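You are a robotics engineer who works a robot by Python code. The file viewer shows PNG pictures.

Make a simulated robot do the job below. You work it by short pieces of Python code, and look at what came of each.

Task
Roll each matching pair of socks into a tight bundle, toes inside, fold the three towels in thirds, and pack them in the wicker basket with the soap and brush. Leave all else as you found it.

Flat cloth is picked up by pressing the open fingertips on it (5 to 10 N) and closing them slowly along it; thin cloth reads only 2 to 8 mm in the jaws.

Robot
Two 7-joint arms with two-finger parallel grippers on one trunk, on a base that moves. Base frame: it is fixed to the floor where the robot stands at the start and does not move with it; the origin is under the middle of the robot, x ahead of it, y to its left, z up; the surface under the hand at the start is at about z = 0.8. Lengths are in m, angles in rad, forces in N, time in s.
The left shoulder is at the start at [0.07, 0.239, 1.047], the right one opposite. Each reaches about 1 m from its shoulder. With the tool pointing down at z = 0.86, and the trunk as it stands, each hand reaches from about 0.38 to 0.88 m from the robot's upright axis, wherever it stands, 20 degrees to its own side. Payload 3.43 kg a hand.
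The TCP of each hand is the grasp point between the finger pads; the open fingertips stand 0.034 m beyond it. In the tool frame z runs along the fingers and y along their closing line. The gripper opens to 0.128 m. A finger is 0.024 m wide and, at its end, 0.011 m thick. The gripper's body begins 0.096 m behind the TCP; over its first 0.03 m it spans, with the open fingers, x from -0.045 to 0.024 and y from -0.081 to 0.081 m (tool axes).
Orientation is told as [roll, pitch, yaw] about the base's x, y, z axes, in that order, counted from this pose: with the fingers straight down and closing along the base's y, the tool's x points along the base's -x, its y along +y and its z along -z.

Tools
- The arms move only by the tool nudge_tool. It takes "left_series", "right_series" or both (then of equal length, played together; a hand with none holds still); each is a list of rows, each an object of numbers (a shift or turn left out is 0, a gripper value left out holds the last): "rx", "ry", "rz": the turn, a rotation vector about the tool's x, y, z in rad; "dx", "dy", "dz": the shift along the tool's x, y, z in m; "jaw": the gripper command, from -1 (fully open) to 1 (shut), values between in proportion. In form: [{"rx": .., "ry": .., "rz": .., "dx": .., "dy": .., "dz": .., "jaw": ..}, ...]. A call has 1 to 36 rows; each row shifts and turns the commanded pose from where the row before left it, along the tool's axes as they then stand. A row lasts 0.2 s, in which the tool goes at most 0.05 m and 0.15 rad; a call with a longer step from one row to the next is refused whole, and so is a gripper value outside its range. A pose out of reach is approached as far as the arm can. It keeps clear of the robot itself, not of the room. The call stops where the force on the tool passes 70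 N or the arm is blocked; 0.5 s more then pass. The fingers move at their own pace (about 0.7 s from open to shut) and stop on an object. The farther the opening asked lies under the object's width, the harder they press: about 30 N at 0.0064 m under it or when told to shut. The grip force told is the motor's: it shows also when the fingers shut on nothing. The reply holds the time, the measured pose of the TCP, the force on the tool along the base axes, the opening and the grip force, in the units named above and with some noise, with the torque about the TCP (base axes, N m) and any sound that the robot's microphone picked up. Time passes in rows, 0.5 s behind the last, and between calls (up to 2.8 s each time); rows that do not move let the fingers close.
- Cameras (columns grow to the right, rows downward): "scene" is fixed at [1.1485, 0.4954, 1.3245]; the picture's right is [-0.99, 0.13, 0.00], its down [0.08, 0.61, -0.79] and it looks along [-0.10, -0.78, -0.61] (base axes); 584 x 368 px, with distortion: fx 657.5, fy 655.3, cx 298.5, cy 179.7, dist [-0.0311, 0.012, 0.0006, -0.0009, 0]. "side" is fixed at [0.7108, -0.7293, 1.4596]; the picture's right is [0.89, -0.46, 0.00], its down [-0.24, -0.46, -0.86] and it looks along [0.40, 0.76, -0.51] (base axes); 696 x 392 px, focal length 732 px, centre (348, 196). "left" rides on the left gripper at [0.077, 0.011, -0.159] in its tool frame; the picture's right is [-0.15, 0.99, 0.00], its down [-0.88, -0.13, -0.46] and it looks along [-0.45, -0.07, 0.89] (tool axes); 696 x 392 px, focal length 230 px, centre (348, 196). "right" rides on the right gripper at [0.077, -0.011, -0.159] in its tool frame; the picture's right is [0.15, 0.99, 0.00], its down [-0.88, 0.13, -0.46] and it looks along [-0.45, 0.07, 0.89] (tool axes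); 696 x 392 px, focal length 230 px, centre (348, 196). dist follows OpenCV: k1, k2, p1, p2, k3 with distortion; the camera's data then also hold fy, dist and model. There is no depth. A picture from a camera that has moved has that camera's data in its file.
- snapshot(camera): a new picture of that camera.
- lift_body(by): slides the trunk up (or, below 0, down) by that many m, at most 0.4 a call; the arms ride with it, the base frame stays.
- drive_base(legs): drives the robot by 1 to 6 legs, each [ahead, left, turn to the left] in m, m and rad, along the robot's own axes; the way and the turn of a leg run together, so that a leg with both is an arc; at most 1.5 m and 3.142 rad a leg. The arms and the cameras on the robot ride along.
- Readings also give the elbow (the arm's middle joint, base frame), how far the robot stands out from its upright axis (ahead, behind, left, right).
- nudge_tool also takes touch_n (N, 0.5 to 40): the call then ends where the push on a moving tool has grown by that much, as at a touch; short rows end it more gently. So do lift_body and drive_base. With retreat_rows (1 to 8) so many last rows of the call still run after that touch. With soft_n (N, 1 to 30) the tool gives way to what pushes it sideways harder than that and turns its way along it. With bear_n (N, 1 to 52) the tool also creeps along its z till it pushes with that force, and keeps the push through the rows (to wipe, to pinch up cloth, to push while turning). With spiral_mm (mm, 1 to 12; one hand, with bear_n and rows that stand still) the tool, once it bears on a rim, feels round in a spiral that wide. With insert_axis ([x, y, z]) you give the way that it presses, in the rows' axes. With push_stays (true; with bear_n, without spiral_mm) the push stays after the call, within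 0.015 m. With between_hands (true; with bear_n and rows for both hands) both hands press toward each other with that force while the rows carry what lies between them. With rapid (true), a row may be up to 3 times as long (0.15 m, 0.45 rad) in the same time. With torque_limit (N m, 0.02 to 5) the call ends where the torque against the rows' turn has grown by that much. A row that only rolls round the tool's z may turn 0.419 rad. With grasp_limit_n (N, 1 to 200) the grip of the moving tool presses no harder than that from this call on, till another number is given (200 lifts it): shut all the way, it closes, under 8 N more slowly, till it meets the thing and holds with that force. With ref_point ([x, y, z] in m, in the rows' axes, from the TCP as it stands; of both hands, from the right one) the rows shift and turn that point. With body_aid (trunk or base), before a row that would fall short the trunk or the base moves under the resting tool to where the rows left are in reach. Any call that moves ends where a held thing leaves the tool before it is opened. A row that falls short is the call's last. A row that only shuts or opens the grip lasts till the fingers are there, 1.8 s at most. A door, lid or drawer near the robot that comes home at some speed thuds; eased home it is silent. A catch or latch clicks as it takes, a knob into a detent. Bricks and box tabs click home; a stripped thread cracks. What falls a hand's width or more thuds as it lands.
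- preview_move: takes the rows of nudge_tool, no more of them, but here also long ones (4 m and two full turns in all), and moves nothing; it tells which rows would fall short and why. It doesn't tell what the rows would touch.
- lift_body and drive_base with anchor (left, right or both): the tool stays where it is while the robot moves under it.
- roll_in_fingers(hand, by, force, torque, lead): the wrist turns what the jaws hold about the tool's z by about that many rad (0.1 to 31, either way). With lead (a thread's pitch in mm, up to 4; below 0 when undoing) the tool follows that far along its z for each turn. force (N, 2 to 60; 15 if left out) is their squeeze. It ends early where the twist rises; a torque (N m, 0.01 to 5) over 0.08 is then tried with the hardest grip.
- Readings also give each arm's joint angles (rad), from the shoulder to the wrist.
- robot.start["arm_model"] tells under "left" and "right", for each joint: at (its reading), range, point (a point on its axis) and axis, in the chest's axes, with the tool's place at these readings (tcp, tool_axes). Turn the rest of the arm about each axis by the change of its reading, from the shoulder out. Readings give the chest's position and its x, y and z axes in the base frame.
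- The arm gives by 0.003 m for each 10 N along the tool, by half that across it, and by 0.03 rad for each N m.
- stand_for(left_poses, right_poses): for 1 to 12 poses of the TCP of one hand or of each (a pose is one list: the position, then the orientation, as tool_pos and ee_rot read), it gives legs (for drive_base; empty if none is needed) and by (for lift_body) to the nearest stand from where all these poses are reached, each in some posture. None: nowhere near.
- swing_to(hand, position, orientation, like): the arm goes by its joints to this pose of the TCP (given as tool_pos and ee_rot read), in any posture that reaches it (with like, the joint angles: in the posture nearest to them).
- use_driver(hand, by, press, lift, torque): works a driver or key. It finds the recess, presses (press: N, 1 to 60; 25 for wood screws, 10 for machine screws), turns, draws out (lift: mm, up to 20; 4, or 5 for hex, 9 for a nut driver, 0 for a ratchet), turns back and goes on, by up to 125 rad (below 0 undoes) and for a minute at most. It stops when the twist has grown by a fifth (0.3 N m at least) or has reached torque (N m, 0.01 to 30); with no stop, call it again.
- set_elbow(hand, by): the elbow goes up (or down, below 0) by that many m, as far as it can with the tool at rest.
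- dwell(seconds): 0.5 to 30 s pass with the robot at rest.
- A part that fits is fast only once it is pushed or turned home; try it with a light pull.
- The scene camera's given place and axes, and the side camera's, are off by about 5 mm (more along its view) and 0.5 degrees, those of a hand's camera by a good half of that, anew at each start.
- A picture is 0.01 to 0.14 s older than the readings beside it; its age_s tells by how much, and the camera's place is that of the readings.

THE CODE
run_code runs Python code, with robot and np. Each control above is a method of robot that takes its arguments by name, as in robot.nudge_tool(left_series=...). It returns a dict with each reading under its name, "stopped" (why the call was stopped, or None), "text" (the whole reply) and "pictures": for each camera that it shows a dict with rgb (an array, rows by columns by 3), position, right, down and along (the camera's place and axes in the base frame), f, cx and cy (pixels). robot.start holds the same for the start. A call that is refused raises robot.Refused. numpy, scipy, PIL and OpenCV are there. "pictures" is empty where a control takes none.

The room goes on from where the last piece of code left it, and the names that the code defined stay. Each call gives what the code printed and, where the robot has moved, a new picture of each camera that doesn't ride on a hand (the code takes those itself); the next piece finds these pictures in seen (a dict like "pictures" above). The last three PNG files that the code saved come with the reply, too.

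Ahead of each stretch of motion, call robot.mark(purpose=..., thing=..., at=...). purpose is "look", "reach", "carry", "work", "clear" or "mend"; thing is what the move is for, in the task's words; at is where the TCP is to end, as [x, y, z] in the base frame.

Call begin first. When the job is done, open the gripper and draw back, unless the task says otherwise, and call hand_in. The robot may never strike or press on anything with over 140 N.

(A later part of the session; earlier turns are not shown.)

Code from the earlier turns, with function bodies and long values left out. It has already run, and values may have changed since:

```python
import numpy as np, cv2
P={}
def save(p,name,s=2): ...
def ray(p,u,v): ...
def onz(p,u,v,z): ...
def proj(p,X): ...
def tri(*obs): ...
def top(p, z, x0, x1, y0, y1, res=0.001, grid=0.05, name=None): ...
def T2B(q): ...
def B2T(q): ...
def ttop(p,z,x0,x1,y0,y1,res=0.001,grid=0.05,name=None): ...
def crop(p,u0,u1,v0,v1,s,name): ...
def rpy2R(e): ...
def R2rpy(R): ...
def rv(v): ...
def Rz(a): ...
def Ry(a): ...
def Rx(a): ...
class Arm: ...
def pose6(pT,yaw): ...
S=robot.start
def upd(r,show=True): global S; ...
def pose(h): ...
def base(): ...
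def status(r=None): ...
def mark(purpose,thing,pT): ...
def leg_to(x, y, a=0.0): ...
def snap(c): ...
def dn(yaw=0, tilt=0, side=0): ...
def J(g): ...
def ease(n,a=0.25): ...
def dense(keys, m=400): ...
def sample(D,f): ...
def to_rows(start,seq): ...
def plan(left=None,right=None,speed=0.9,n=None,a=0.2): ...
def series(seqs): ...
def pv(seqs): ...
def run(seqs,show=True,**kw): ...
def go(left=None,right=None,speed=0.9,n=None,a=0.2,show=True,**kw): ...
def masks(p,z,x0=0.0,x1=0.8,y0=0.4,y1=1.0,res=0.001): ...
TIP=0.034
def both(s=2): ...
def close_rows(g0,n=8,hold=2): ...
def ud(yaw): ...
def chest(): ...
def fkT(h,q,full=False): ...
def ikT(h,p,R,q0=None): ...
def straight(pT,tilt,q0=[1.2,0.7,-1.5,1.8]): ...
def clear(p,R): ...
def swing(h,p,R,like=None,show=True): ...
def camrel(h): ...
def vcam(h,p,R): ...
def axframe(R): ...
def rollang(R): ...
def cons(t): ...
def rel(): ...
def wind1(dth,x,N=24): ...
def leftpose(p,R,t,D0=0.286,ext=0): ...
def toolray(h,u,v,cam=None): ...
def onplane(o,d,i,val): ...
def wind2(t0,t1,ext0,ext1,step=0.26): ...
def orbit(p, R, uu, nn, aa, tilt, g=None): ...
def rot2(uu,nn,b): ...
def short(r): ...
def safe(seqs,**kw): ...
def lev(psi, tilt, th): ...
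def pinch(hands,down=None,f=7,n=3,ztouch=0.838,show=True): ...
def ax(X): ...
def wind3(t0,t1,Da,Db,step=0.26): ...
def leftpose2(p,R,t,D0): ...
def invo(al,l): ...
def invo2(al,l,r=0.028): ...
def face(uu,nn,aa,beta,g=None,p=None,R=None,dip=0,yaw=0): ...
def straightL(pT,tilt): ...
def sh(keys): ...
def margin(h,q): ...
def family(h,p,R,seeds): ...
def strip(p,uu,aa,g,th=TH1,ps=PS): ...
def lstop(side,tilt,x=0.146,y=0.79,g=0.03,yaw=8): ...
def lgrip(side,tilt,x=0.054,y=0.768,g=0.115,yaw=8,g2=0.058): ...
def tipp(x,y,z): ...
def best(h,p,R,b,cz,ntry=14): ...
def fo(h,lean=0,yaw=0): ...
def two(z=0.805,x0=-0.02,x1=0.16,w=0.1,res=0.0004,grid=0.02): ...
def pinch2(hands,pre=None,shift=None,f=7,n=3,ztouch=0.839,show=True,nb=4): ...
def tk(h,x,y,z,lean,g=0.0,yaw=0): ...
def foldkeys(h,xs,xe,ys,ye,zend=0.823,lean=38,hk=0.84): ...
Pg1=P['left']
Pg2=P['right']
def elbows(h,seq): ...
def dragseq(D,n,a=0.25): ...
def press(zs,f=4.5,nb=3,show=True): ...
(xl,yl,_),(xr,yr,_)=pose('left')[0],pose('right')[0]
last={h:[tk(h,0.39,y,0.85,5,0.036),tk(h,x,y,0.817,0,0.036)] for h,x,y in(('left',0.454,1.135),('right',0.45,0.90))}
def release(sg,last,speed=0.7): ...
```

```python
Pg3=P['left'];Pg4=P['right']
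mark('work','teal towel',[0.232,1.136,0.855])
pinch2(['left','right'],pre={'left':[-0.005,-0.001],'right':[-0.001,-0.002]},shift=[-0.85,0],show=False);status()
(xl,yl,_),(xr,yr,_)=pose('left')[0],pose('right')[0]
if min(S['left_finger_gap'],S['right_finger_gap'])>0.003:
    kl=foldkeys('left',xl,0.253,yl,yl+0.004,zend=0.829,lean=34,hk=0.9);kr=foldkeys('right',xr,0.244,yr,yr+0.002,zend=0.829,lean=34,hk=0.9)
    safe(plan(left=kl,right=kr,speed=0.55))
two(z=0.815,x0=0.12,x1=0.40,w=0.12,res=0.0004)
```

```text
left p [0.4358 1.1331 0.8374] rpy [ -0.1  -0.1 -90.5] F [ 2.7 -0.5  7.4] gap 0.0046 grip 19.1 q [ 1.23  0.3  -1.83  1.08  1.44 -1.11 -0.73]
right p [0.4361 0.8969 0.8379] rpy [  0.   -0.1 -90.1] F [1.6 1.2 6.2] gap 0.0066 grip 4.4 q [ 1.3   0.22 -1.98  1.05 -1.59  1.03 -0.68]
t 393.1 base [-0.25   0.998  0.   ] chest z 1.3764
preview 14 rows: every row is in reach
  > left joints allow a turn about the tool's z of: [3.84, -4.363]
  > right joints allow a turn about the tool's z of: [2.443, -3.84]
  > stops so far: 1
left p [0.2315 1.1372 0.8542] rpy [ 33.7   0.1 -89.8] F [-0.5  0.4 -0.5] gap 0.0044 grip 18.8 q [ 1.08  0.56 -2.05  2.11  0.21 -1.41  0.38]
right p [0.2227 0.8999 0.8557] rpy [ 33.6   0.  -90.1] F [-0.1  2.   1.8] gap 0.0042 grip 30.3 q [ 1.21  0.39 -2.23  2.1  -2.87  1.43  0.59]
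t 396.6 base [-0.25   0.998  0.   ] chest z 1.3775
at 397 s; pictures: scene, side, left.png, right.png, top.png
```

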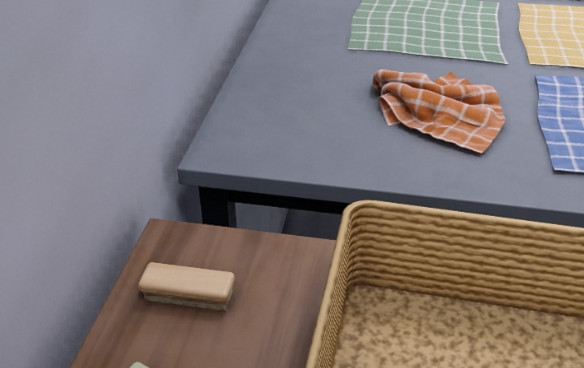

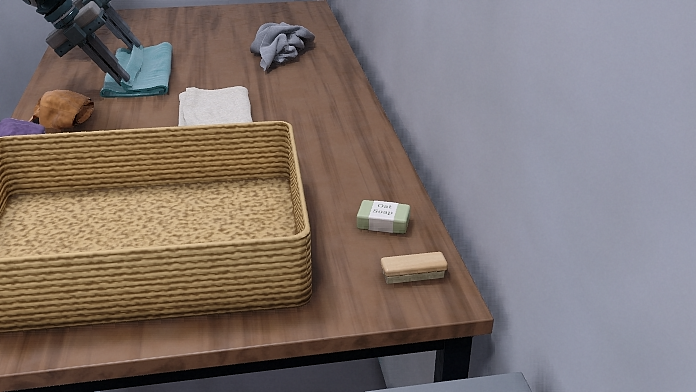

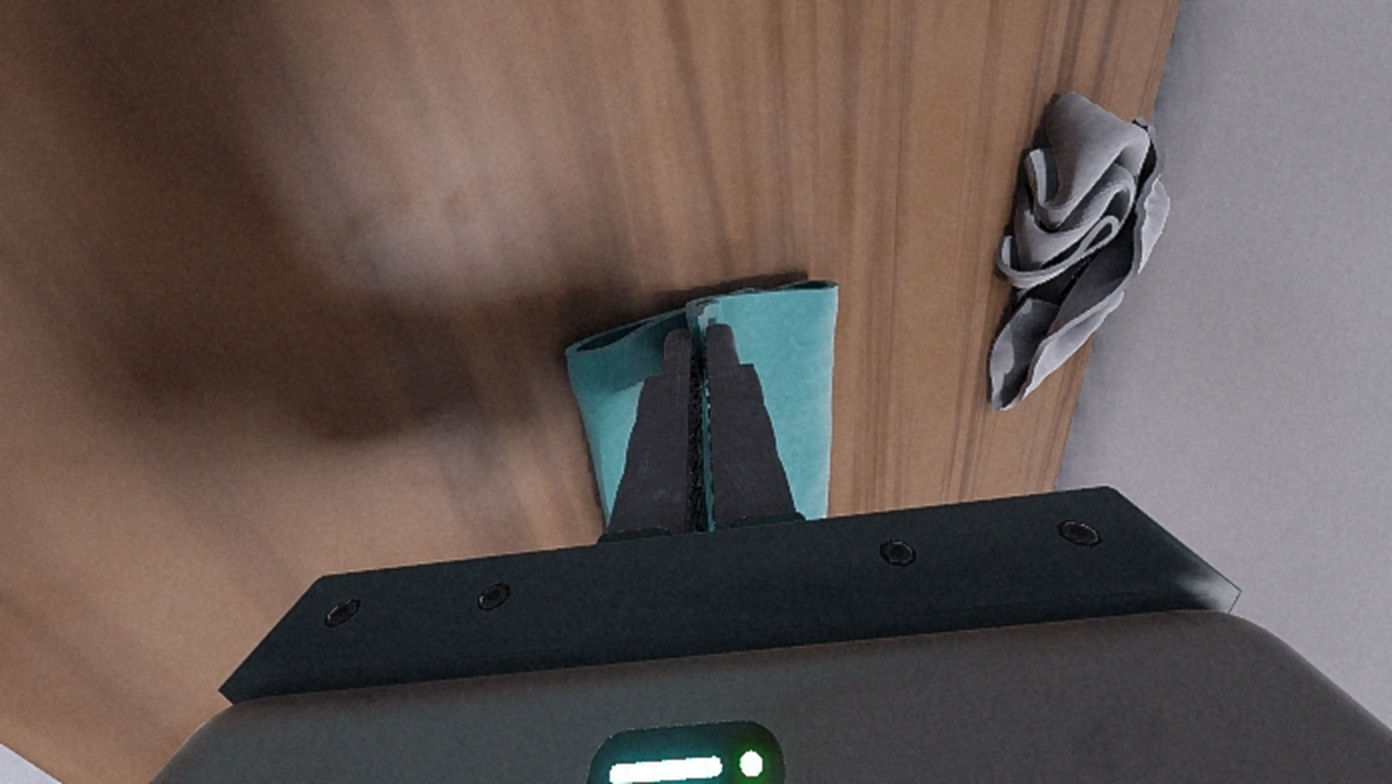

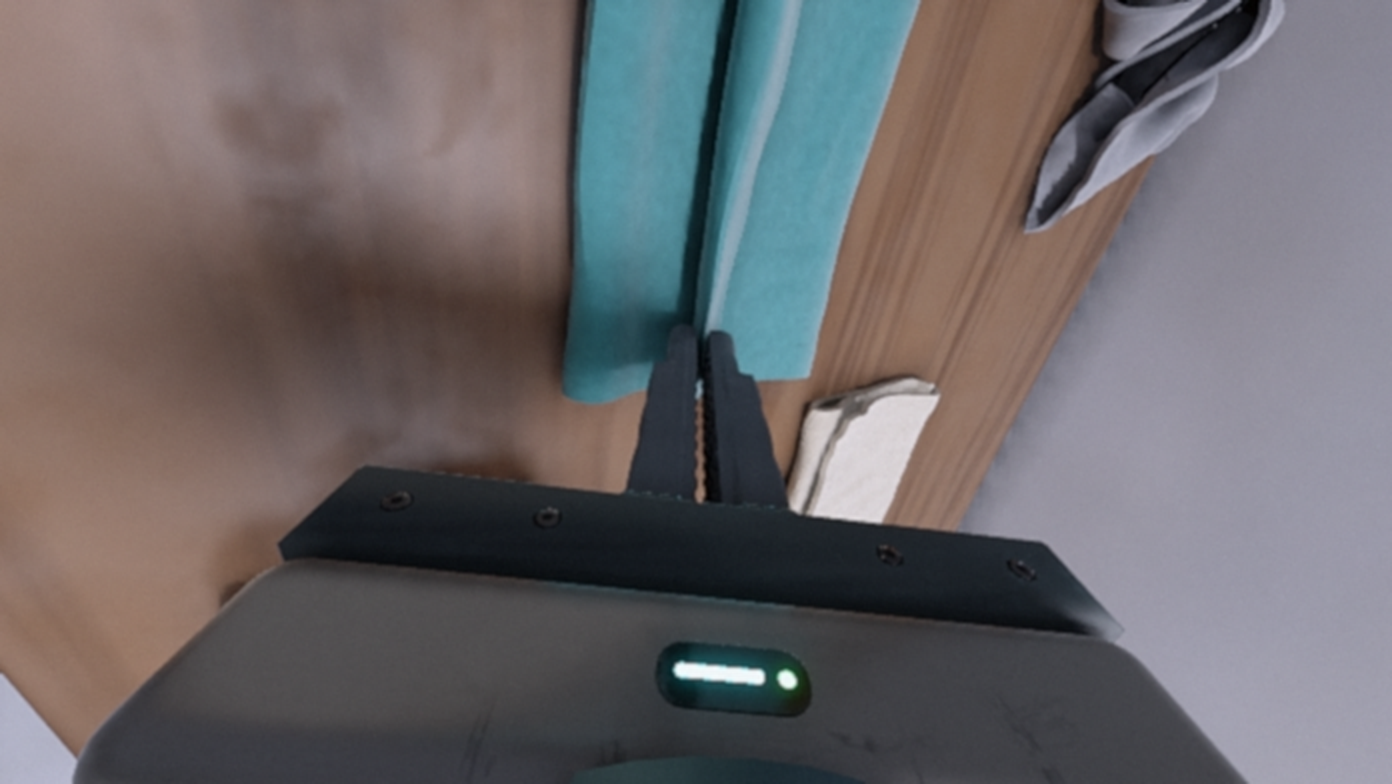

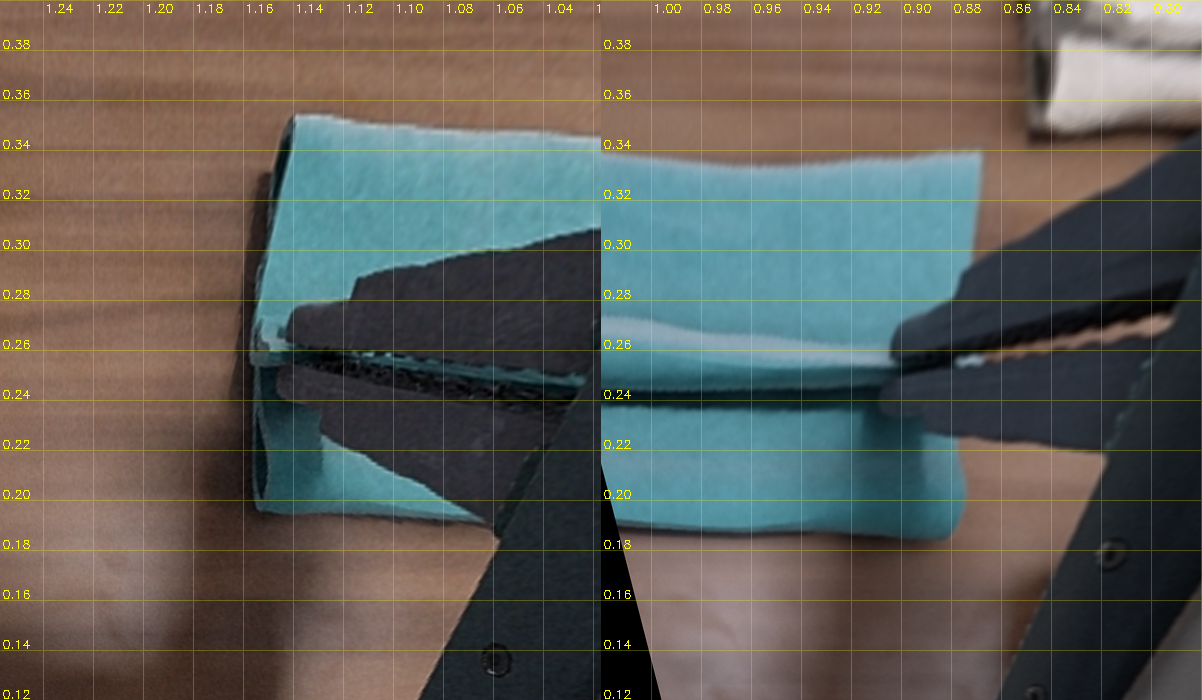

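```python
last={'left':[tk('left',0.215,1.137,0.885,-8,0.036),tk('left',0.30,1.13,0.94,-8,0.04),tk('left',0.42,1.12,0.96,-12,0.045)],
      'right':[tk('right',0.21,0.902,0.875,-6,0.05),tk('right',0.245,0.906,0.87,-2,0.075),tk('right',0.266,0.908,0.835,0,0.085)]}
mark('reach','teal towel',last['right'][-1][0])
sq=release(-1,last)
safe(sq)
two(z=0.815,x0=0.1,x1=0.44,w=0.2,res=0.0006)
```

```text
preview 12 rows: every row is in reach
  > left joints allow a turn about the tool's z of: [2.793, -4.189]
  > right joints allow a turn about the tool's z of: [3.84, -2.967]
  > stops so far: 1
left p [0.4126 1.1203 0.9938] rpy [ 12.1  -0.1 -90. ] F [-0.8 -0.1 -0.3] gap 0.0451 grip 0.0 q [ 1.47  0.48 -1.82  1.64  1.24 -1.21 -0.3 ]
right p [0.2665 0.9074 0.8683] rpy [ -0.1  -0.2 -89.9] F [-0.1  0.4  0.8] gap 0.086 grip 0.1 q [ 1.4   0.38 -2.12  1.77 -1.89  1.02 -0.05]
t 404.6 base [-0.25   0.998  0.   ] chest z 1.3766
at 405 s; pictures: scene, side, left.png, right.png, top.png
```

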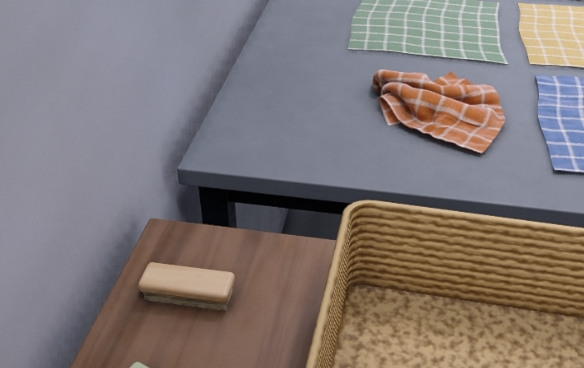

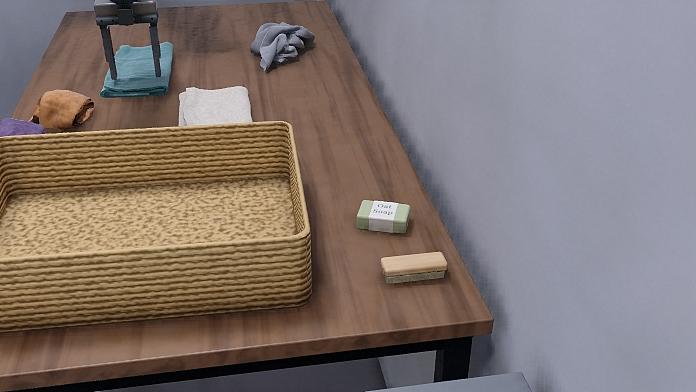

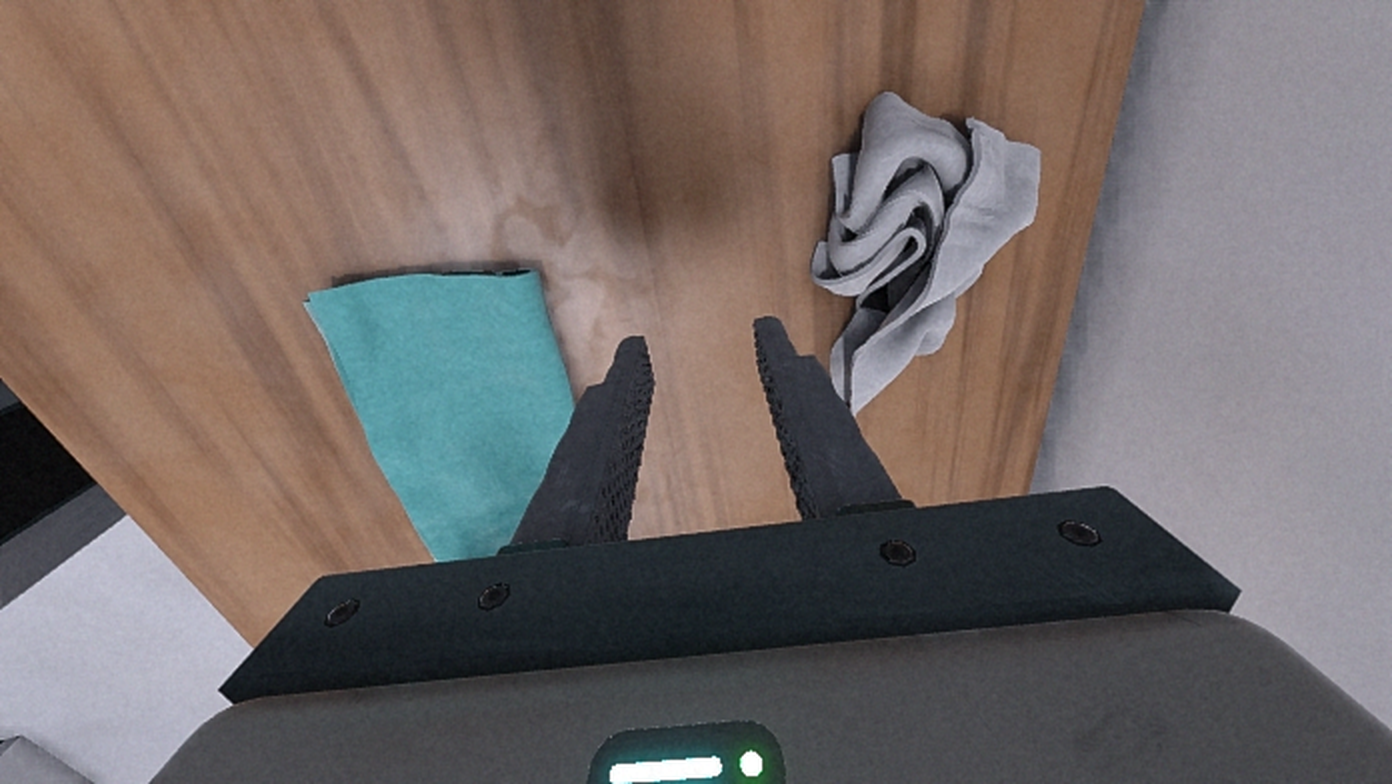

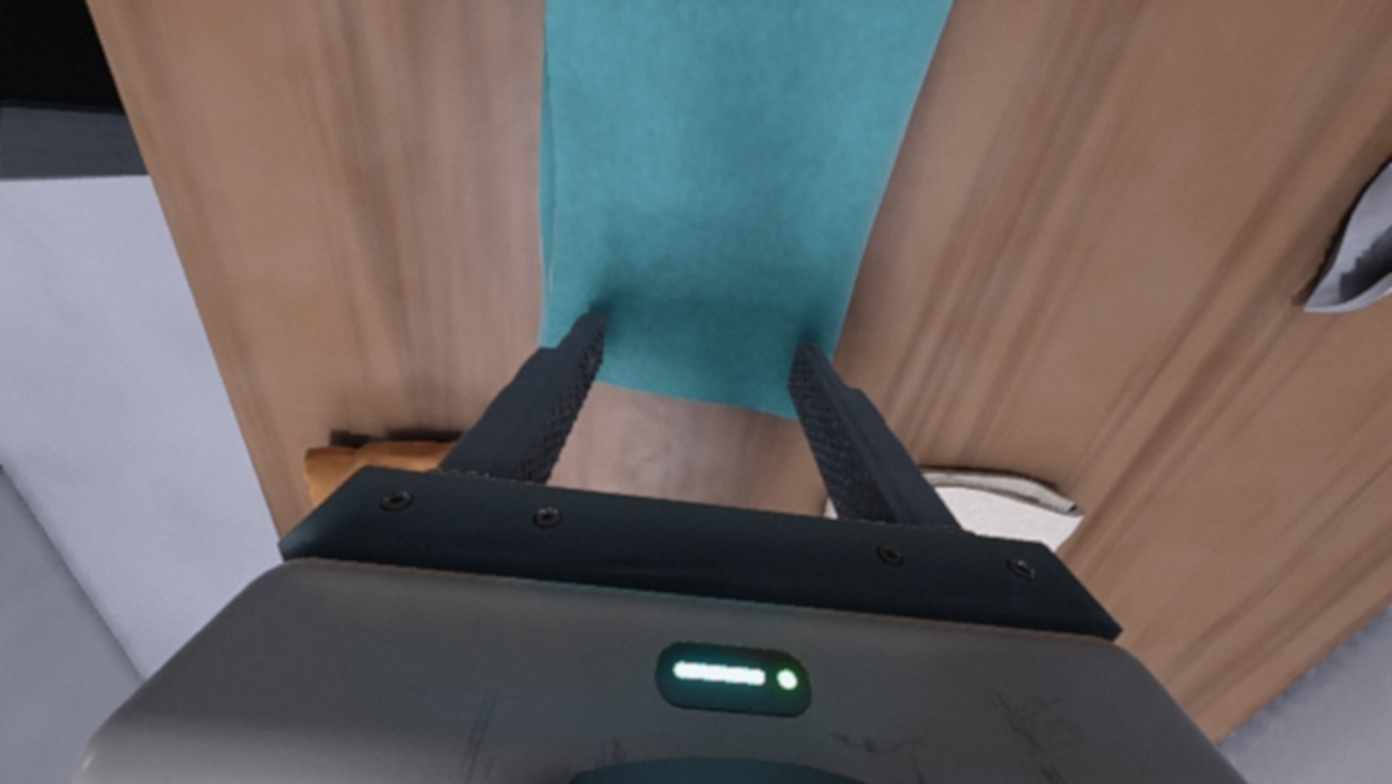

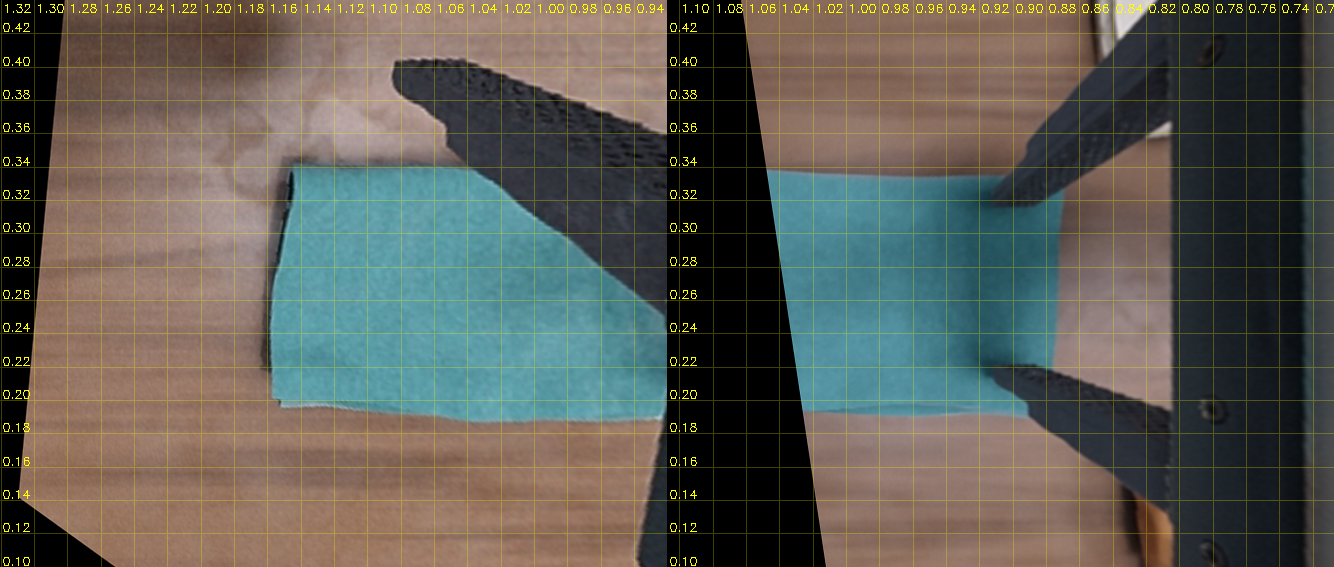

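```python
Pg5=P['left']
mark('carry','teal towel',[0.277,0.582,0.846])
press({'right':0.846},show=False)
p,R=pose('right')
w=ease(13,0.25)
run({'right':[(p+np.array([0.011*min(1,u*6),-0.325*u,0]),R,None) for u in w]},bear_n=4.5)
snap('side');snap('right')
crop(Pg5,395,535,35,220,6,'a.png')
crop(Pg1,435,696,65,270,5,'b.png')
crop(P['side'],235,330,10,80,11,'c.png')
```

```text
> right joints allow a turn about the tool's z of: [3.84, -2.269]
  > stops so far: 1
left p [0.4124 1.1195 0.9938] rpy [ 12.1   0.  -90. ] F [-0.6  0.1 -0.1] gap 0.0451 grip 0.1 q [ 1.47  0.48 -1.82  1.64  1.24 -1.21 -0.3 ]
right p [0.2765 0.5821 0.8462] rpy [  0.3   0.1 -89.9] F [-0.   2.1  3.5] gap 0.084 grip 0.0 q [ 1.4   0.96 -2.18  1.66 -1.79  0.84 -0.76]
t 409.3 base [-0.25   0.998  0.   ] chest z 1.3766
at 409 s; pictures: scene, side, a.png, b.png, c.png
```

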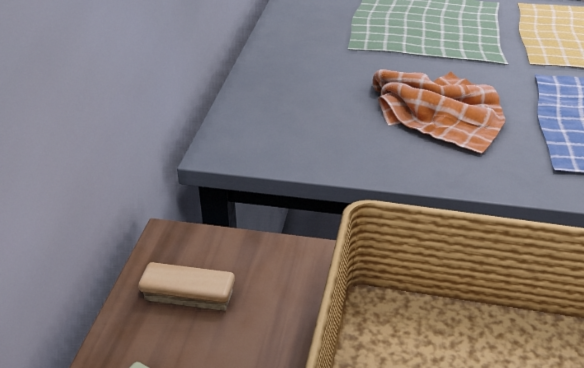

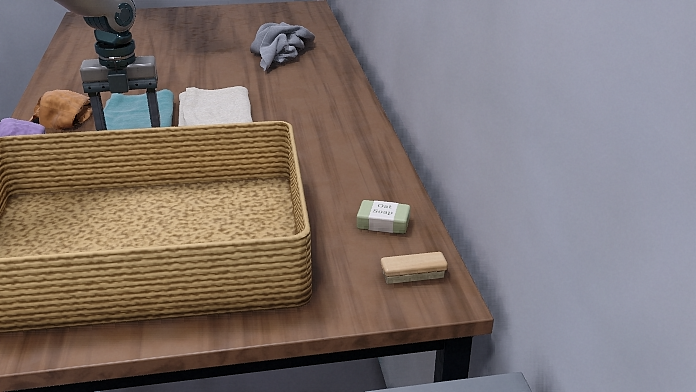

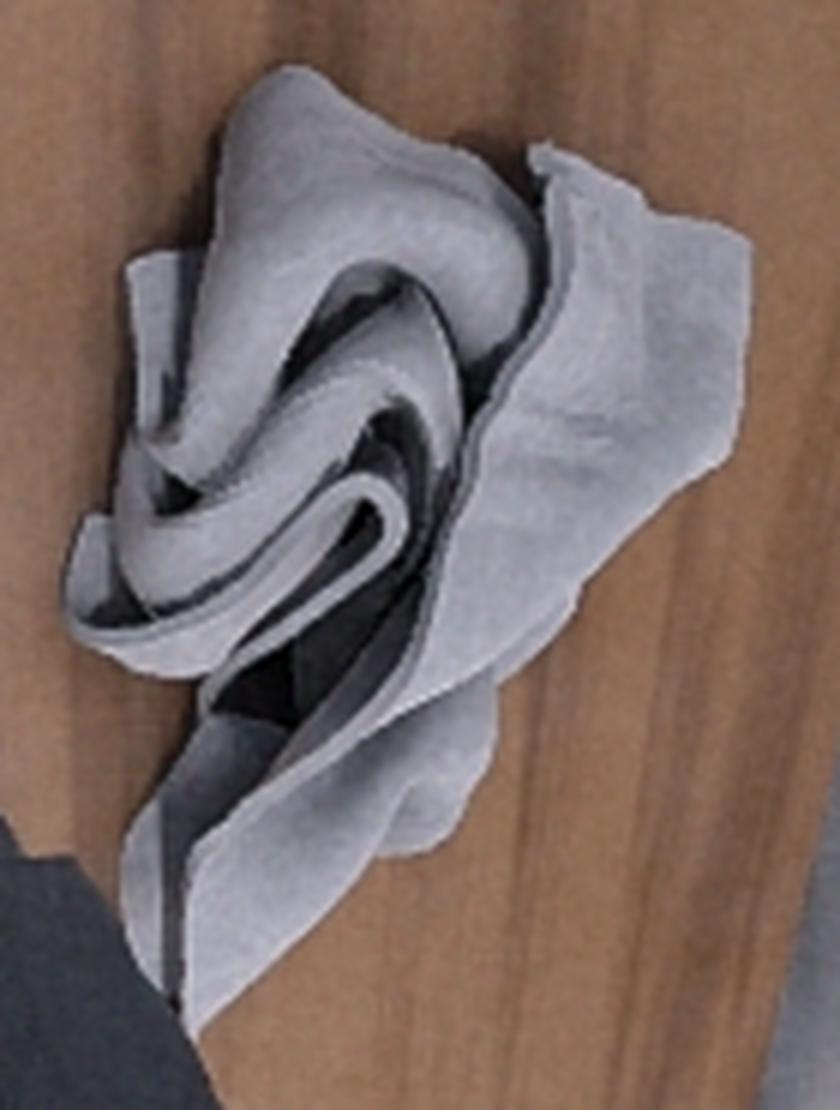

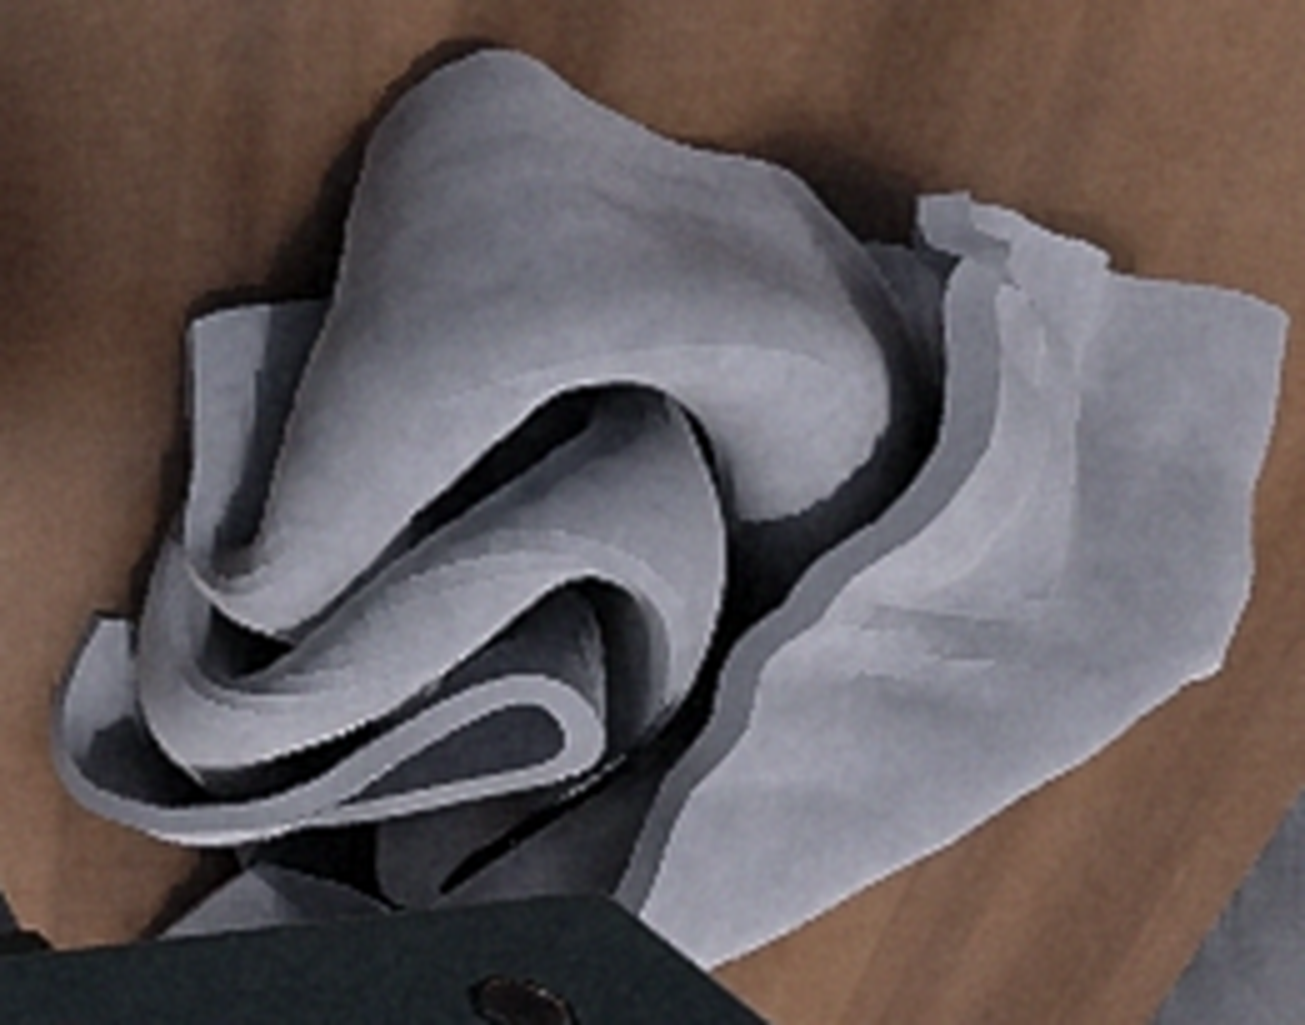

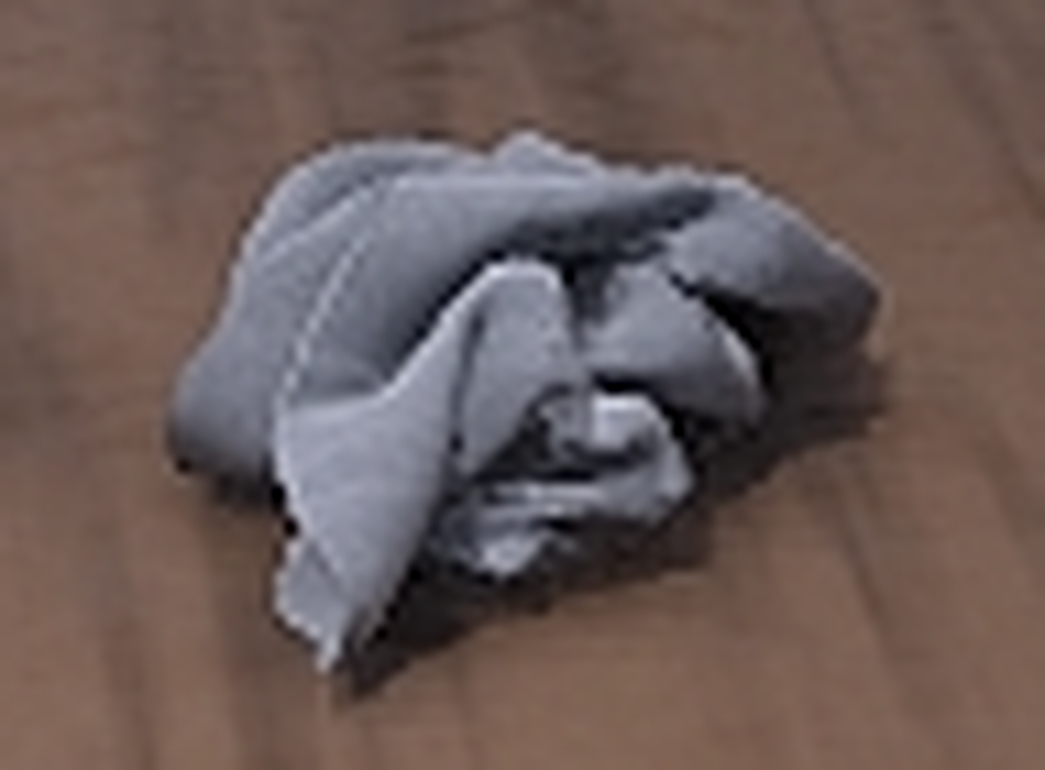

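```python
crop(Pg2,465,696,0,160,6,'a.png')
crop(Pg3,560,696,40,200,7,'b.png')
ttop(Pg5,0.84,0.5,0.8,0.92,1.28,res=0.0003,grid=0.02,name='top.png')
```

```text
at 409 s; pictures: a.png, b.png, top.png
```

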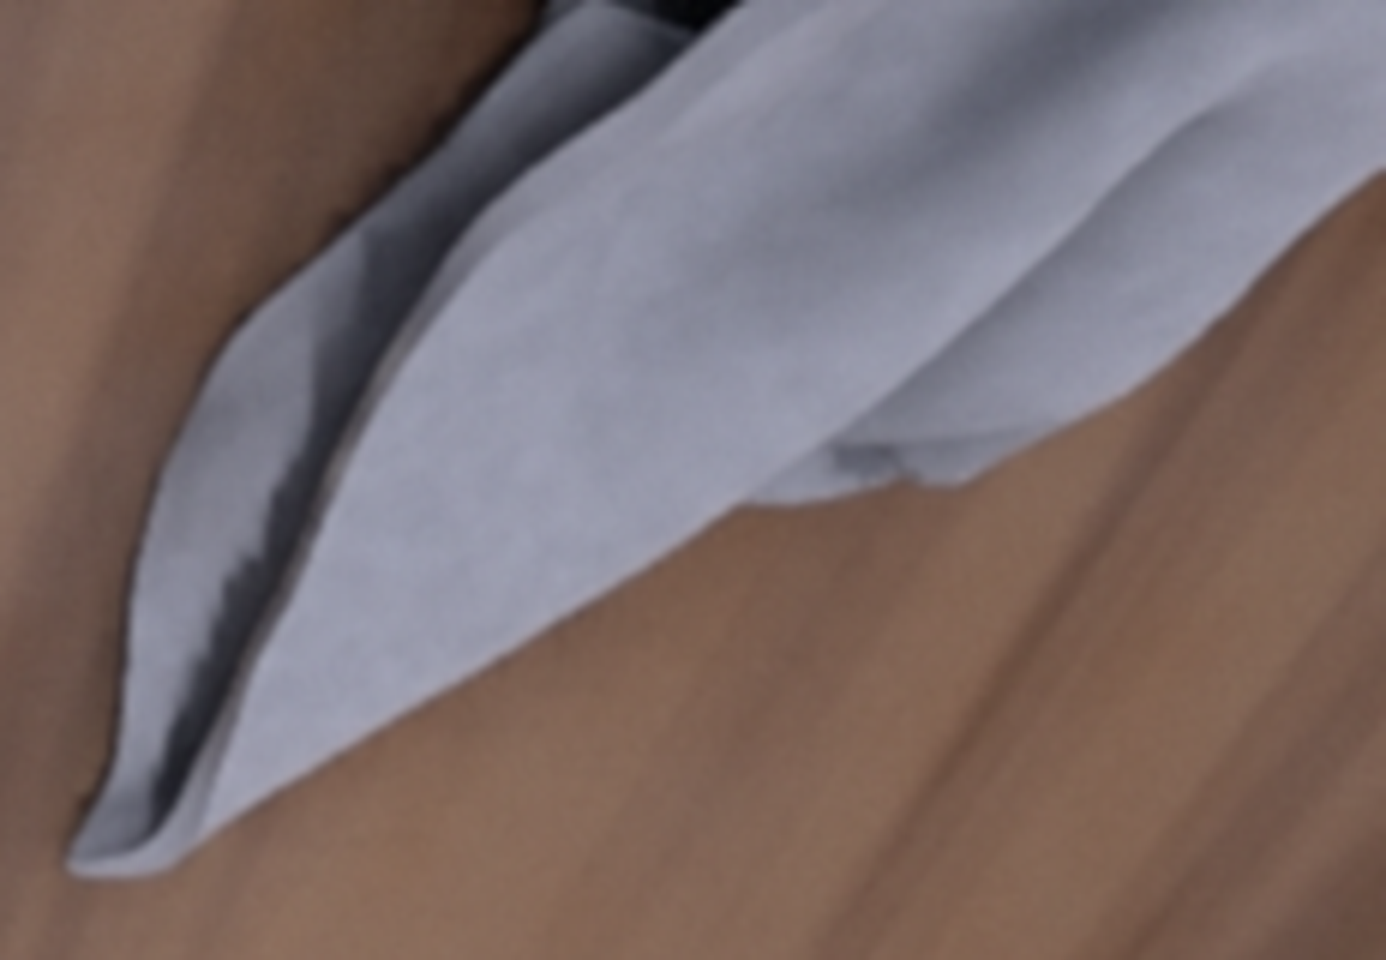

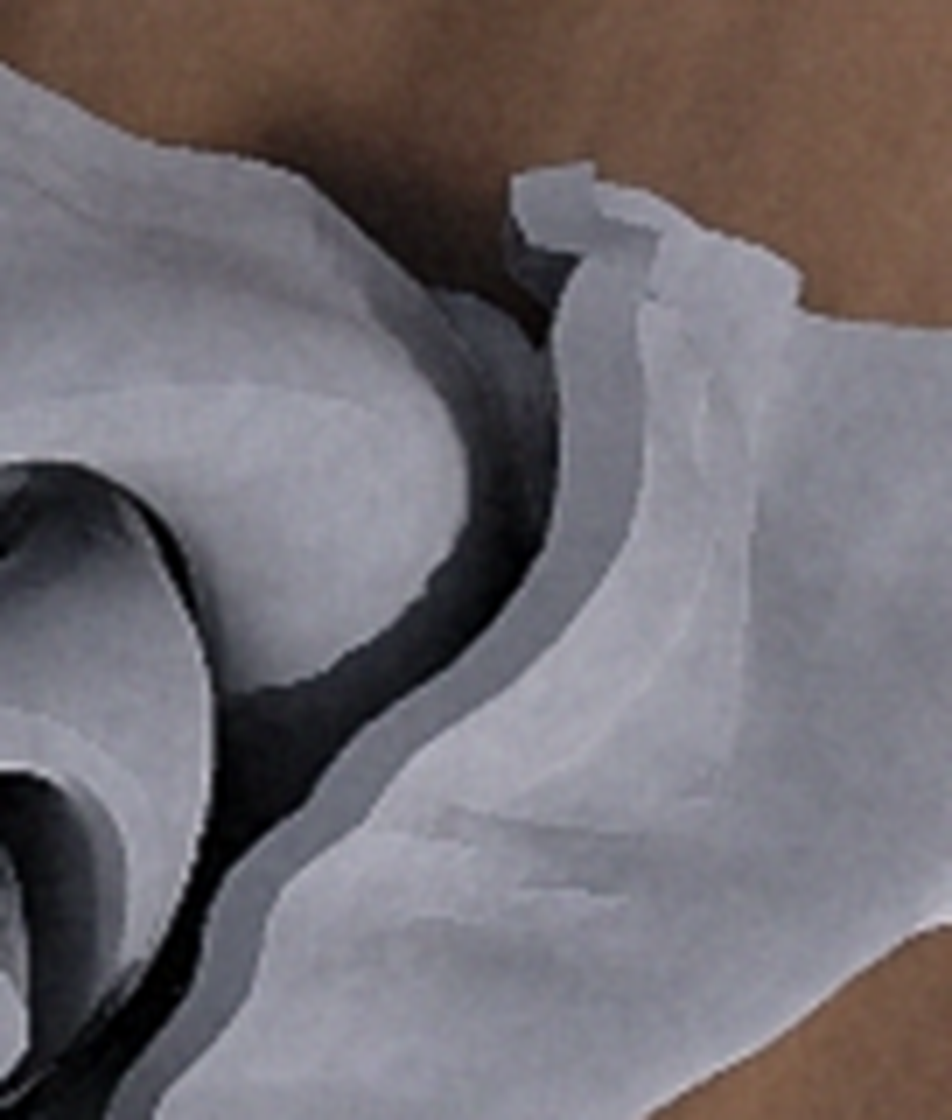

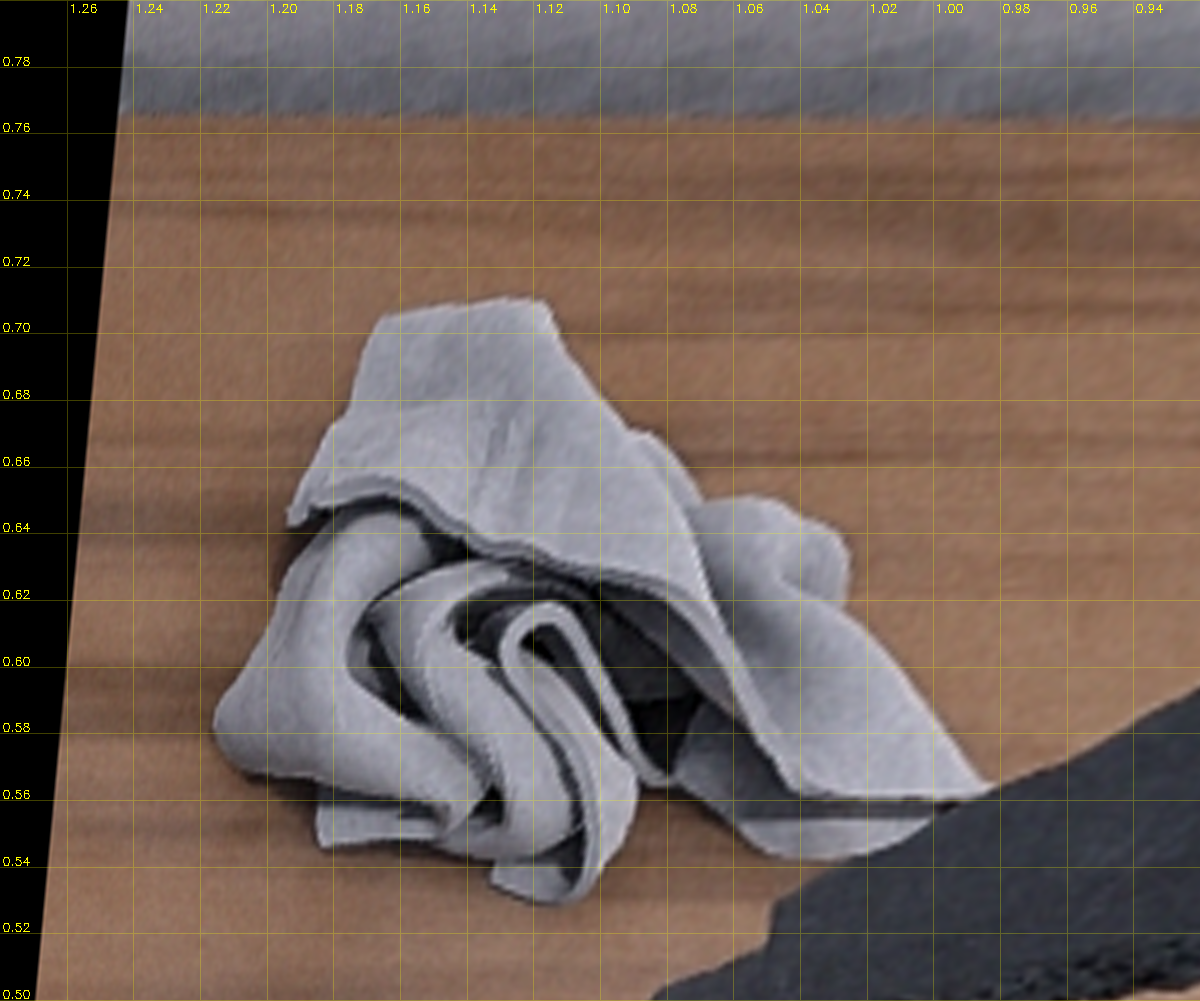

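```python
def T3(*o):
    X,e=tri(*o);return B2T(X).round(3),[float(np.abs(v).max()) for v in e]
a5=lambda u,v:(Pg5,395+u/6,35+v/6)
b1=lambda u,v:(Pg1,435+u/5,65+v/5)
b3=lambda u,v:(Pg3,560+u/7,40+v/7)
a2=lambda u,v:(Pg2,465+u/6,v/6)
sd=lambda u,v:(P['side'],235+u/11,10+v/11)
print('C1',T3(a5(535,148),b1(925,200),b3(515,180)),T3(a5(535,148),b1(925,200),sd(525,135)))
print('knob',T3(a5(645,200),b1(1108,260),b3(800,280)))
print('far corner',T3(a5(750,245),b1(1285,315)),T3(a5(750,245),b1(1285,315),sd(878,295)))
print('far corner2',T3(a5(735,455),b1(1220,670)))
print('big tip',T3(a5(290,68),b1(500,50)))
print('big right',T3(a5(470,150),b1(780,165),b3(300,178)))
print('big nose',T3(a5(470,372),b1(760,520),b3(240,690)))
print('edge mid',T3(a5(485,425),b1(770,630),b3(260,880)))
print('C3',T3(a5(128,265),b1(190,322)))
print('C2',T3(a5(90,517),b1(100,620)))
print('T',T3(a2(75,860),sd(328,665)),T3(a2(75,860),(Pg4,490,120)))
print('T ridge',T3(a2(490,215),a5(192,858)),T3(a2(490,215),a5(192,858),sd(275,420)))
print('T low edge',T3(a2(215,360),a5(125,850)))
print(B2T(Pg1['position']),B2T(Pg5['position']),B2T(Pg2['position']))
```

```text
C1 (array([0.638, 1.192, 0.848]), [0.2, 0.7, 1.2]) (array([0.631, 1.193, 0.855]), [1.1, 1.5, 0.5])
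knob (array([0.675, 1.178, 0.841]), [0.2, 0.4, 0.3])
far corner (array([0.711, 1.164, 0.835]), [0.2, 0.6]) (array([0.716, 1.162, 0.826]), [2.5, 11.0, 2.5])
far corner2 (array([0.689, 1.122, 0.863]), [0.3, 0.8])
big tip (array([0.595, 1.216, 0.825]), [0.8, 1.7])
big right (array([0.641, 1.194, 0.824]), [0.4, 1.2, 1.8])
big nose (array([0.626, 1.15 , 0.851]), [0.8, 2.9, 1.0])
edge mid (array([0.617, 1.14 , 0.867]), [0.5, 2.0, 3.1])
C3 (array([0.56 , 1.182, 0.816]), [0.3, 0.5])
C2 (array([0.552, 1.125, 0.809]), [0.1, 0.1])
T (array([0.561, 0.964, 0.809]), [0.4, 0.1]) (array([0.563, 0.963, 0.803]), [0.4, 0.4])
T ridge (array([0.562, 1.039, 0.838]), [5.0, 1.8]) (array([0.559, 1.039, 0.84 ]), [3.9, 2.7, 1.0])
T low edge (array([0.56 , 1.028, 0.802]), [4.5, 1.9])
[0.46349375 1.23478023 1.01      ] [0.39023336 1.19786566 1.1506    ] [0.44022947 0.99780277 1.0101    ]
at 409 s; pictures: none, as the robot has not moved
```

```python
RLg=fo('left',-50,-53); tipL=np.array([0.652,1.178,0.842])
RRg=Rz(np.radians(-18))@dn(-90,-22); tipR=np.array([0.569,0.981,0.806])
print(RLg.round(2),RRg.round(2))
for bx in(-0.25,-0.2,-0.15):
  for cz in(1.377,1.3):
    b=[bx,0.998,0]
    r1=best('left',tipL-TIP*RLg[:,2],RLg,b,cz);r2=best('right',tipR-TIP*RRg[:,2],RRg,b,cz)
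    print(bx,cz,round(r1[0],2),None if r1[1] is None else r1[1].round(2),round(r2[0],2),None if r2[1] is None else r2[1].round(2))
b=[-0.15,0.998,0]
for x,z,l in[(0.55,1.1,-30),(0.55,1.27,-40),(0.55,1.27,-20),(0.5,1.27,0),(0.5,1.3,-30),(0.4,1.1,-20),(0.3,0.96,-10)]:
    print(x,z,l,[round(best(h,tk(h,x,y,z,l)[0],fo(h,l),b,1.377)[0],2) for h,y in(('left',1.14),('right',0.89))])
```

```text
[[ 0.8   0.39  0.46]
 [ 0.6  -0.51 -0.61]
 [-0.    0.77 -0.64]] [[ 0.29  0.95  0.12]
 [ 0.88 -0.31  0.36]
 [ 0.37  0.   -0.93]]
-0.25 1.377 -1 None -1 None
-0.25 1.3 -1 None -1 None
-0.2 1.377 0.03 [ 0.94  0.28 -0.85  0.42  1.8  -0.83 -2.97] 0.47 [ 1.1   0.07 -1.5   0.53 -1.52  0.93 -0.91]
-0.2 1.3 0.41 [ 0.93  0.43 -0.86  0.82  1.61 -0.85 -2.59] 0.59 [ 1.21  0.19 -1.56  0.84 -1.55  0.99 -0.69]
-0.15 1.377 0.36 [ 0.75  0.44 -0.78  0.89  1.56 -0.78 -2.65] 0.64 [ 1.09  0.24 -1.57  0.95 -1.67  0.89 -0.6 ]
-0.15 1.3 0.62 [ 0.86  0.58 -0.97  1.13  1.58 -0.75 -2.39] 0.71 [ 1.19  0.31 -1.56  1.14 -1.69  0.98 -0.46]
0.55 1.1 -30 [np.float64(0.64), np.float64(0.67)]
0.55 1.27 -40 [np.float64(0.54), np.float64(0.56)]
0.55 1.27 -20 [np.float64(0.67), np.float64(0.69)]
0.5 1.27 0 [np.float64(0.52), np.float64(0.57)]
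0.5 1.3 -30 [np.float64(0.55), np.float64(0.58)]
0.4 1.1 -20 [np.float64(0.29), np.float64(0.32)]
0.3 0.96 -10 [np.float64(0.22), np.float64(0.25)]
at 409 s; pictures: none, as the robot has not moved
```

```python
dx=np.array([-0.1,0,0])
preL=tipL-(TIP+0.085)*RLg[:,2]; preR=tipR-(TIP+0.085)*RRg[:,2]
kL=[(preL+dx,RLg,0.036)]
kR=[tk('right',0.29,0.61,0.86,0,0.08),tk('right',0.38,0.78,0.90,0,0.06),(preR+dx,RRg,0.05)]
sq=plan(left=kL,right=kR,speed=0.8)
print(elbows('left',sq['left'])[:,1],min(clear(p,R) for p,R,g in sq['left']))
r=pv(sq)
if not short(r) and elbows('left',sq['left'])[:,1].max()<1.52:
    mark('reach','grey towel',preR)
    run(sq)
    upd(robot.drive_base(legs=[leg_to(-0.15,0.998,0)]))
    print(B2T(S['left_elbow']))
    both()
```

```text
[1.408 1.417 1.433 1.45  1.466 1.48  1.491 1.501 1.507 1.508 1.514 1.517
 1.514 1.513] 0.03918361358943234
preview 14 rows: every row is in reach
  > left joints allow a turn about the tool's z of: [0.524, -6.109]
  > right joints allow a turn about the tool's z of: [3.491, -2.443]
  > stops so far: 1
left p [0.498  1.2519 0.9191] rpy [ 5.030e+01 -1.000e-01 -1.428e+02] F [-3.6  1.1 -2.1] gap 0.0363 grip 0.1 q [ 1.03  0.78 -1.49  1.25  2.07 -0.45 -2.57]
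right p [0.4565 0.94   0.9123] rpy [  -0.2   21.9 -107.8] F [-0.6  0.1  1.7] gap 0.0502 grip 0.1 q [ 1.35  0.38 -1.87  1.25 -1.48  0.79 -0.44]
t 413.3 base [-0.25   0.998  0.   ] chest z 1.3769
  > stops so far: 1
left p [0.5981 1.252  0.9194] rpy [  50.4    0.  -142.8] F [-3.4  0.6 -1.9] gap 0.0363 grip 0.1 q [ 1.03  0.78 -1.49  1.25  2.07 -0.45 -2.57]
right p [0.5567 0.9398 0.9131] rpy [  -0.2   21.9 -107.8] F [-0.   0.8  1.3] gap 0.0502 grip 0.0 q [ 1.35  0.38 -1.87  1.25 -1.48  0.79 -0.44]
t 415.3 base [-0.154  1.     0.006] chest z 1.3769
[0.20115139 1.51786342 1.212     ]
at 415 s; pictures: scene, side, left.png, right.png
```

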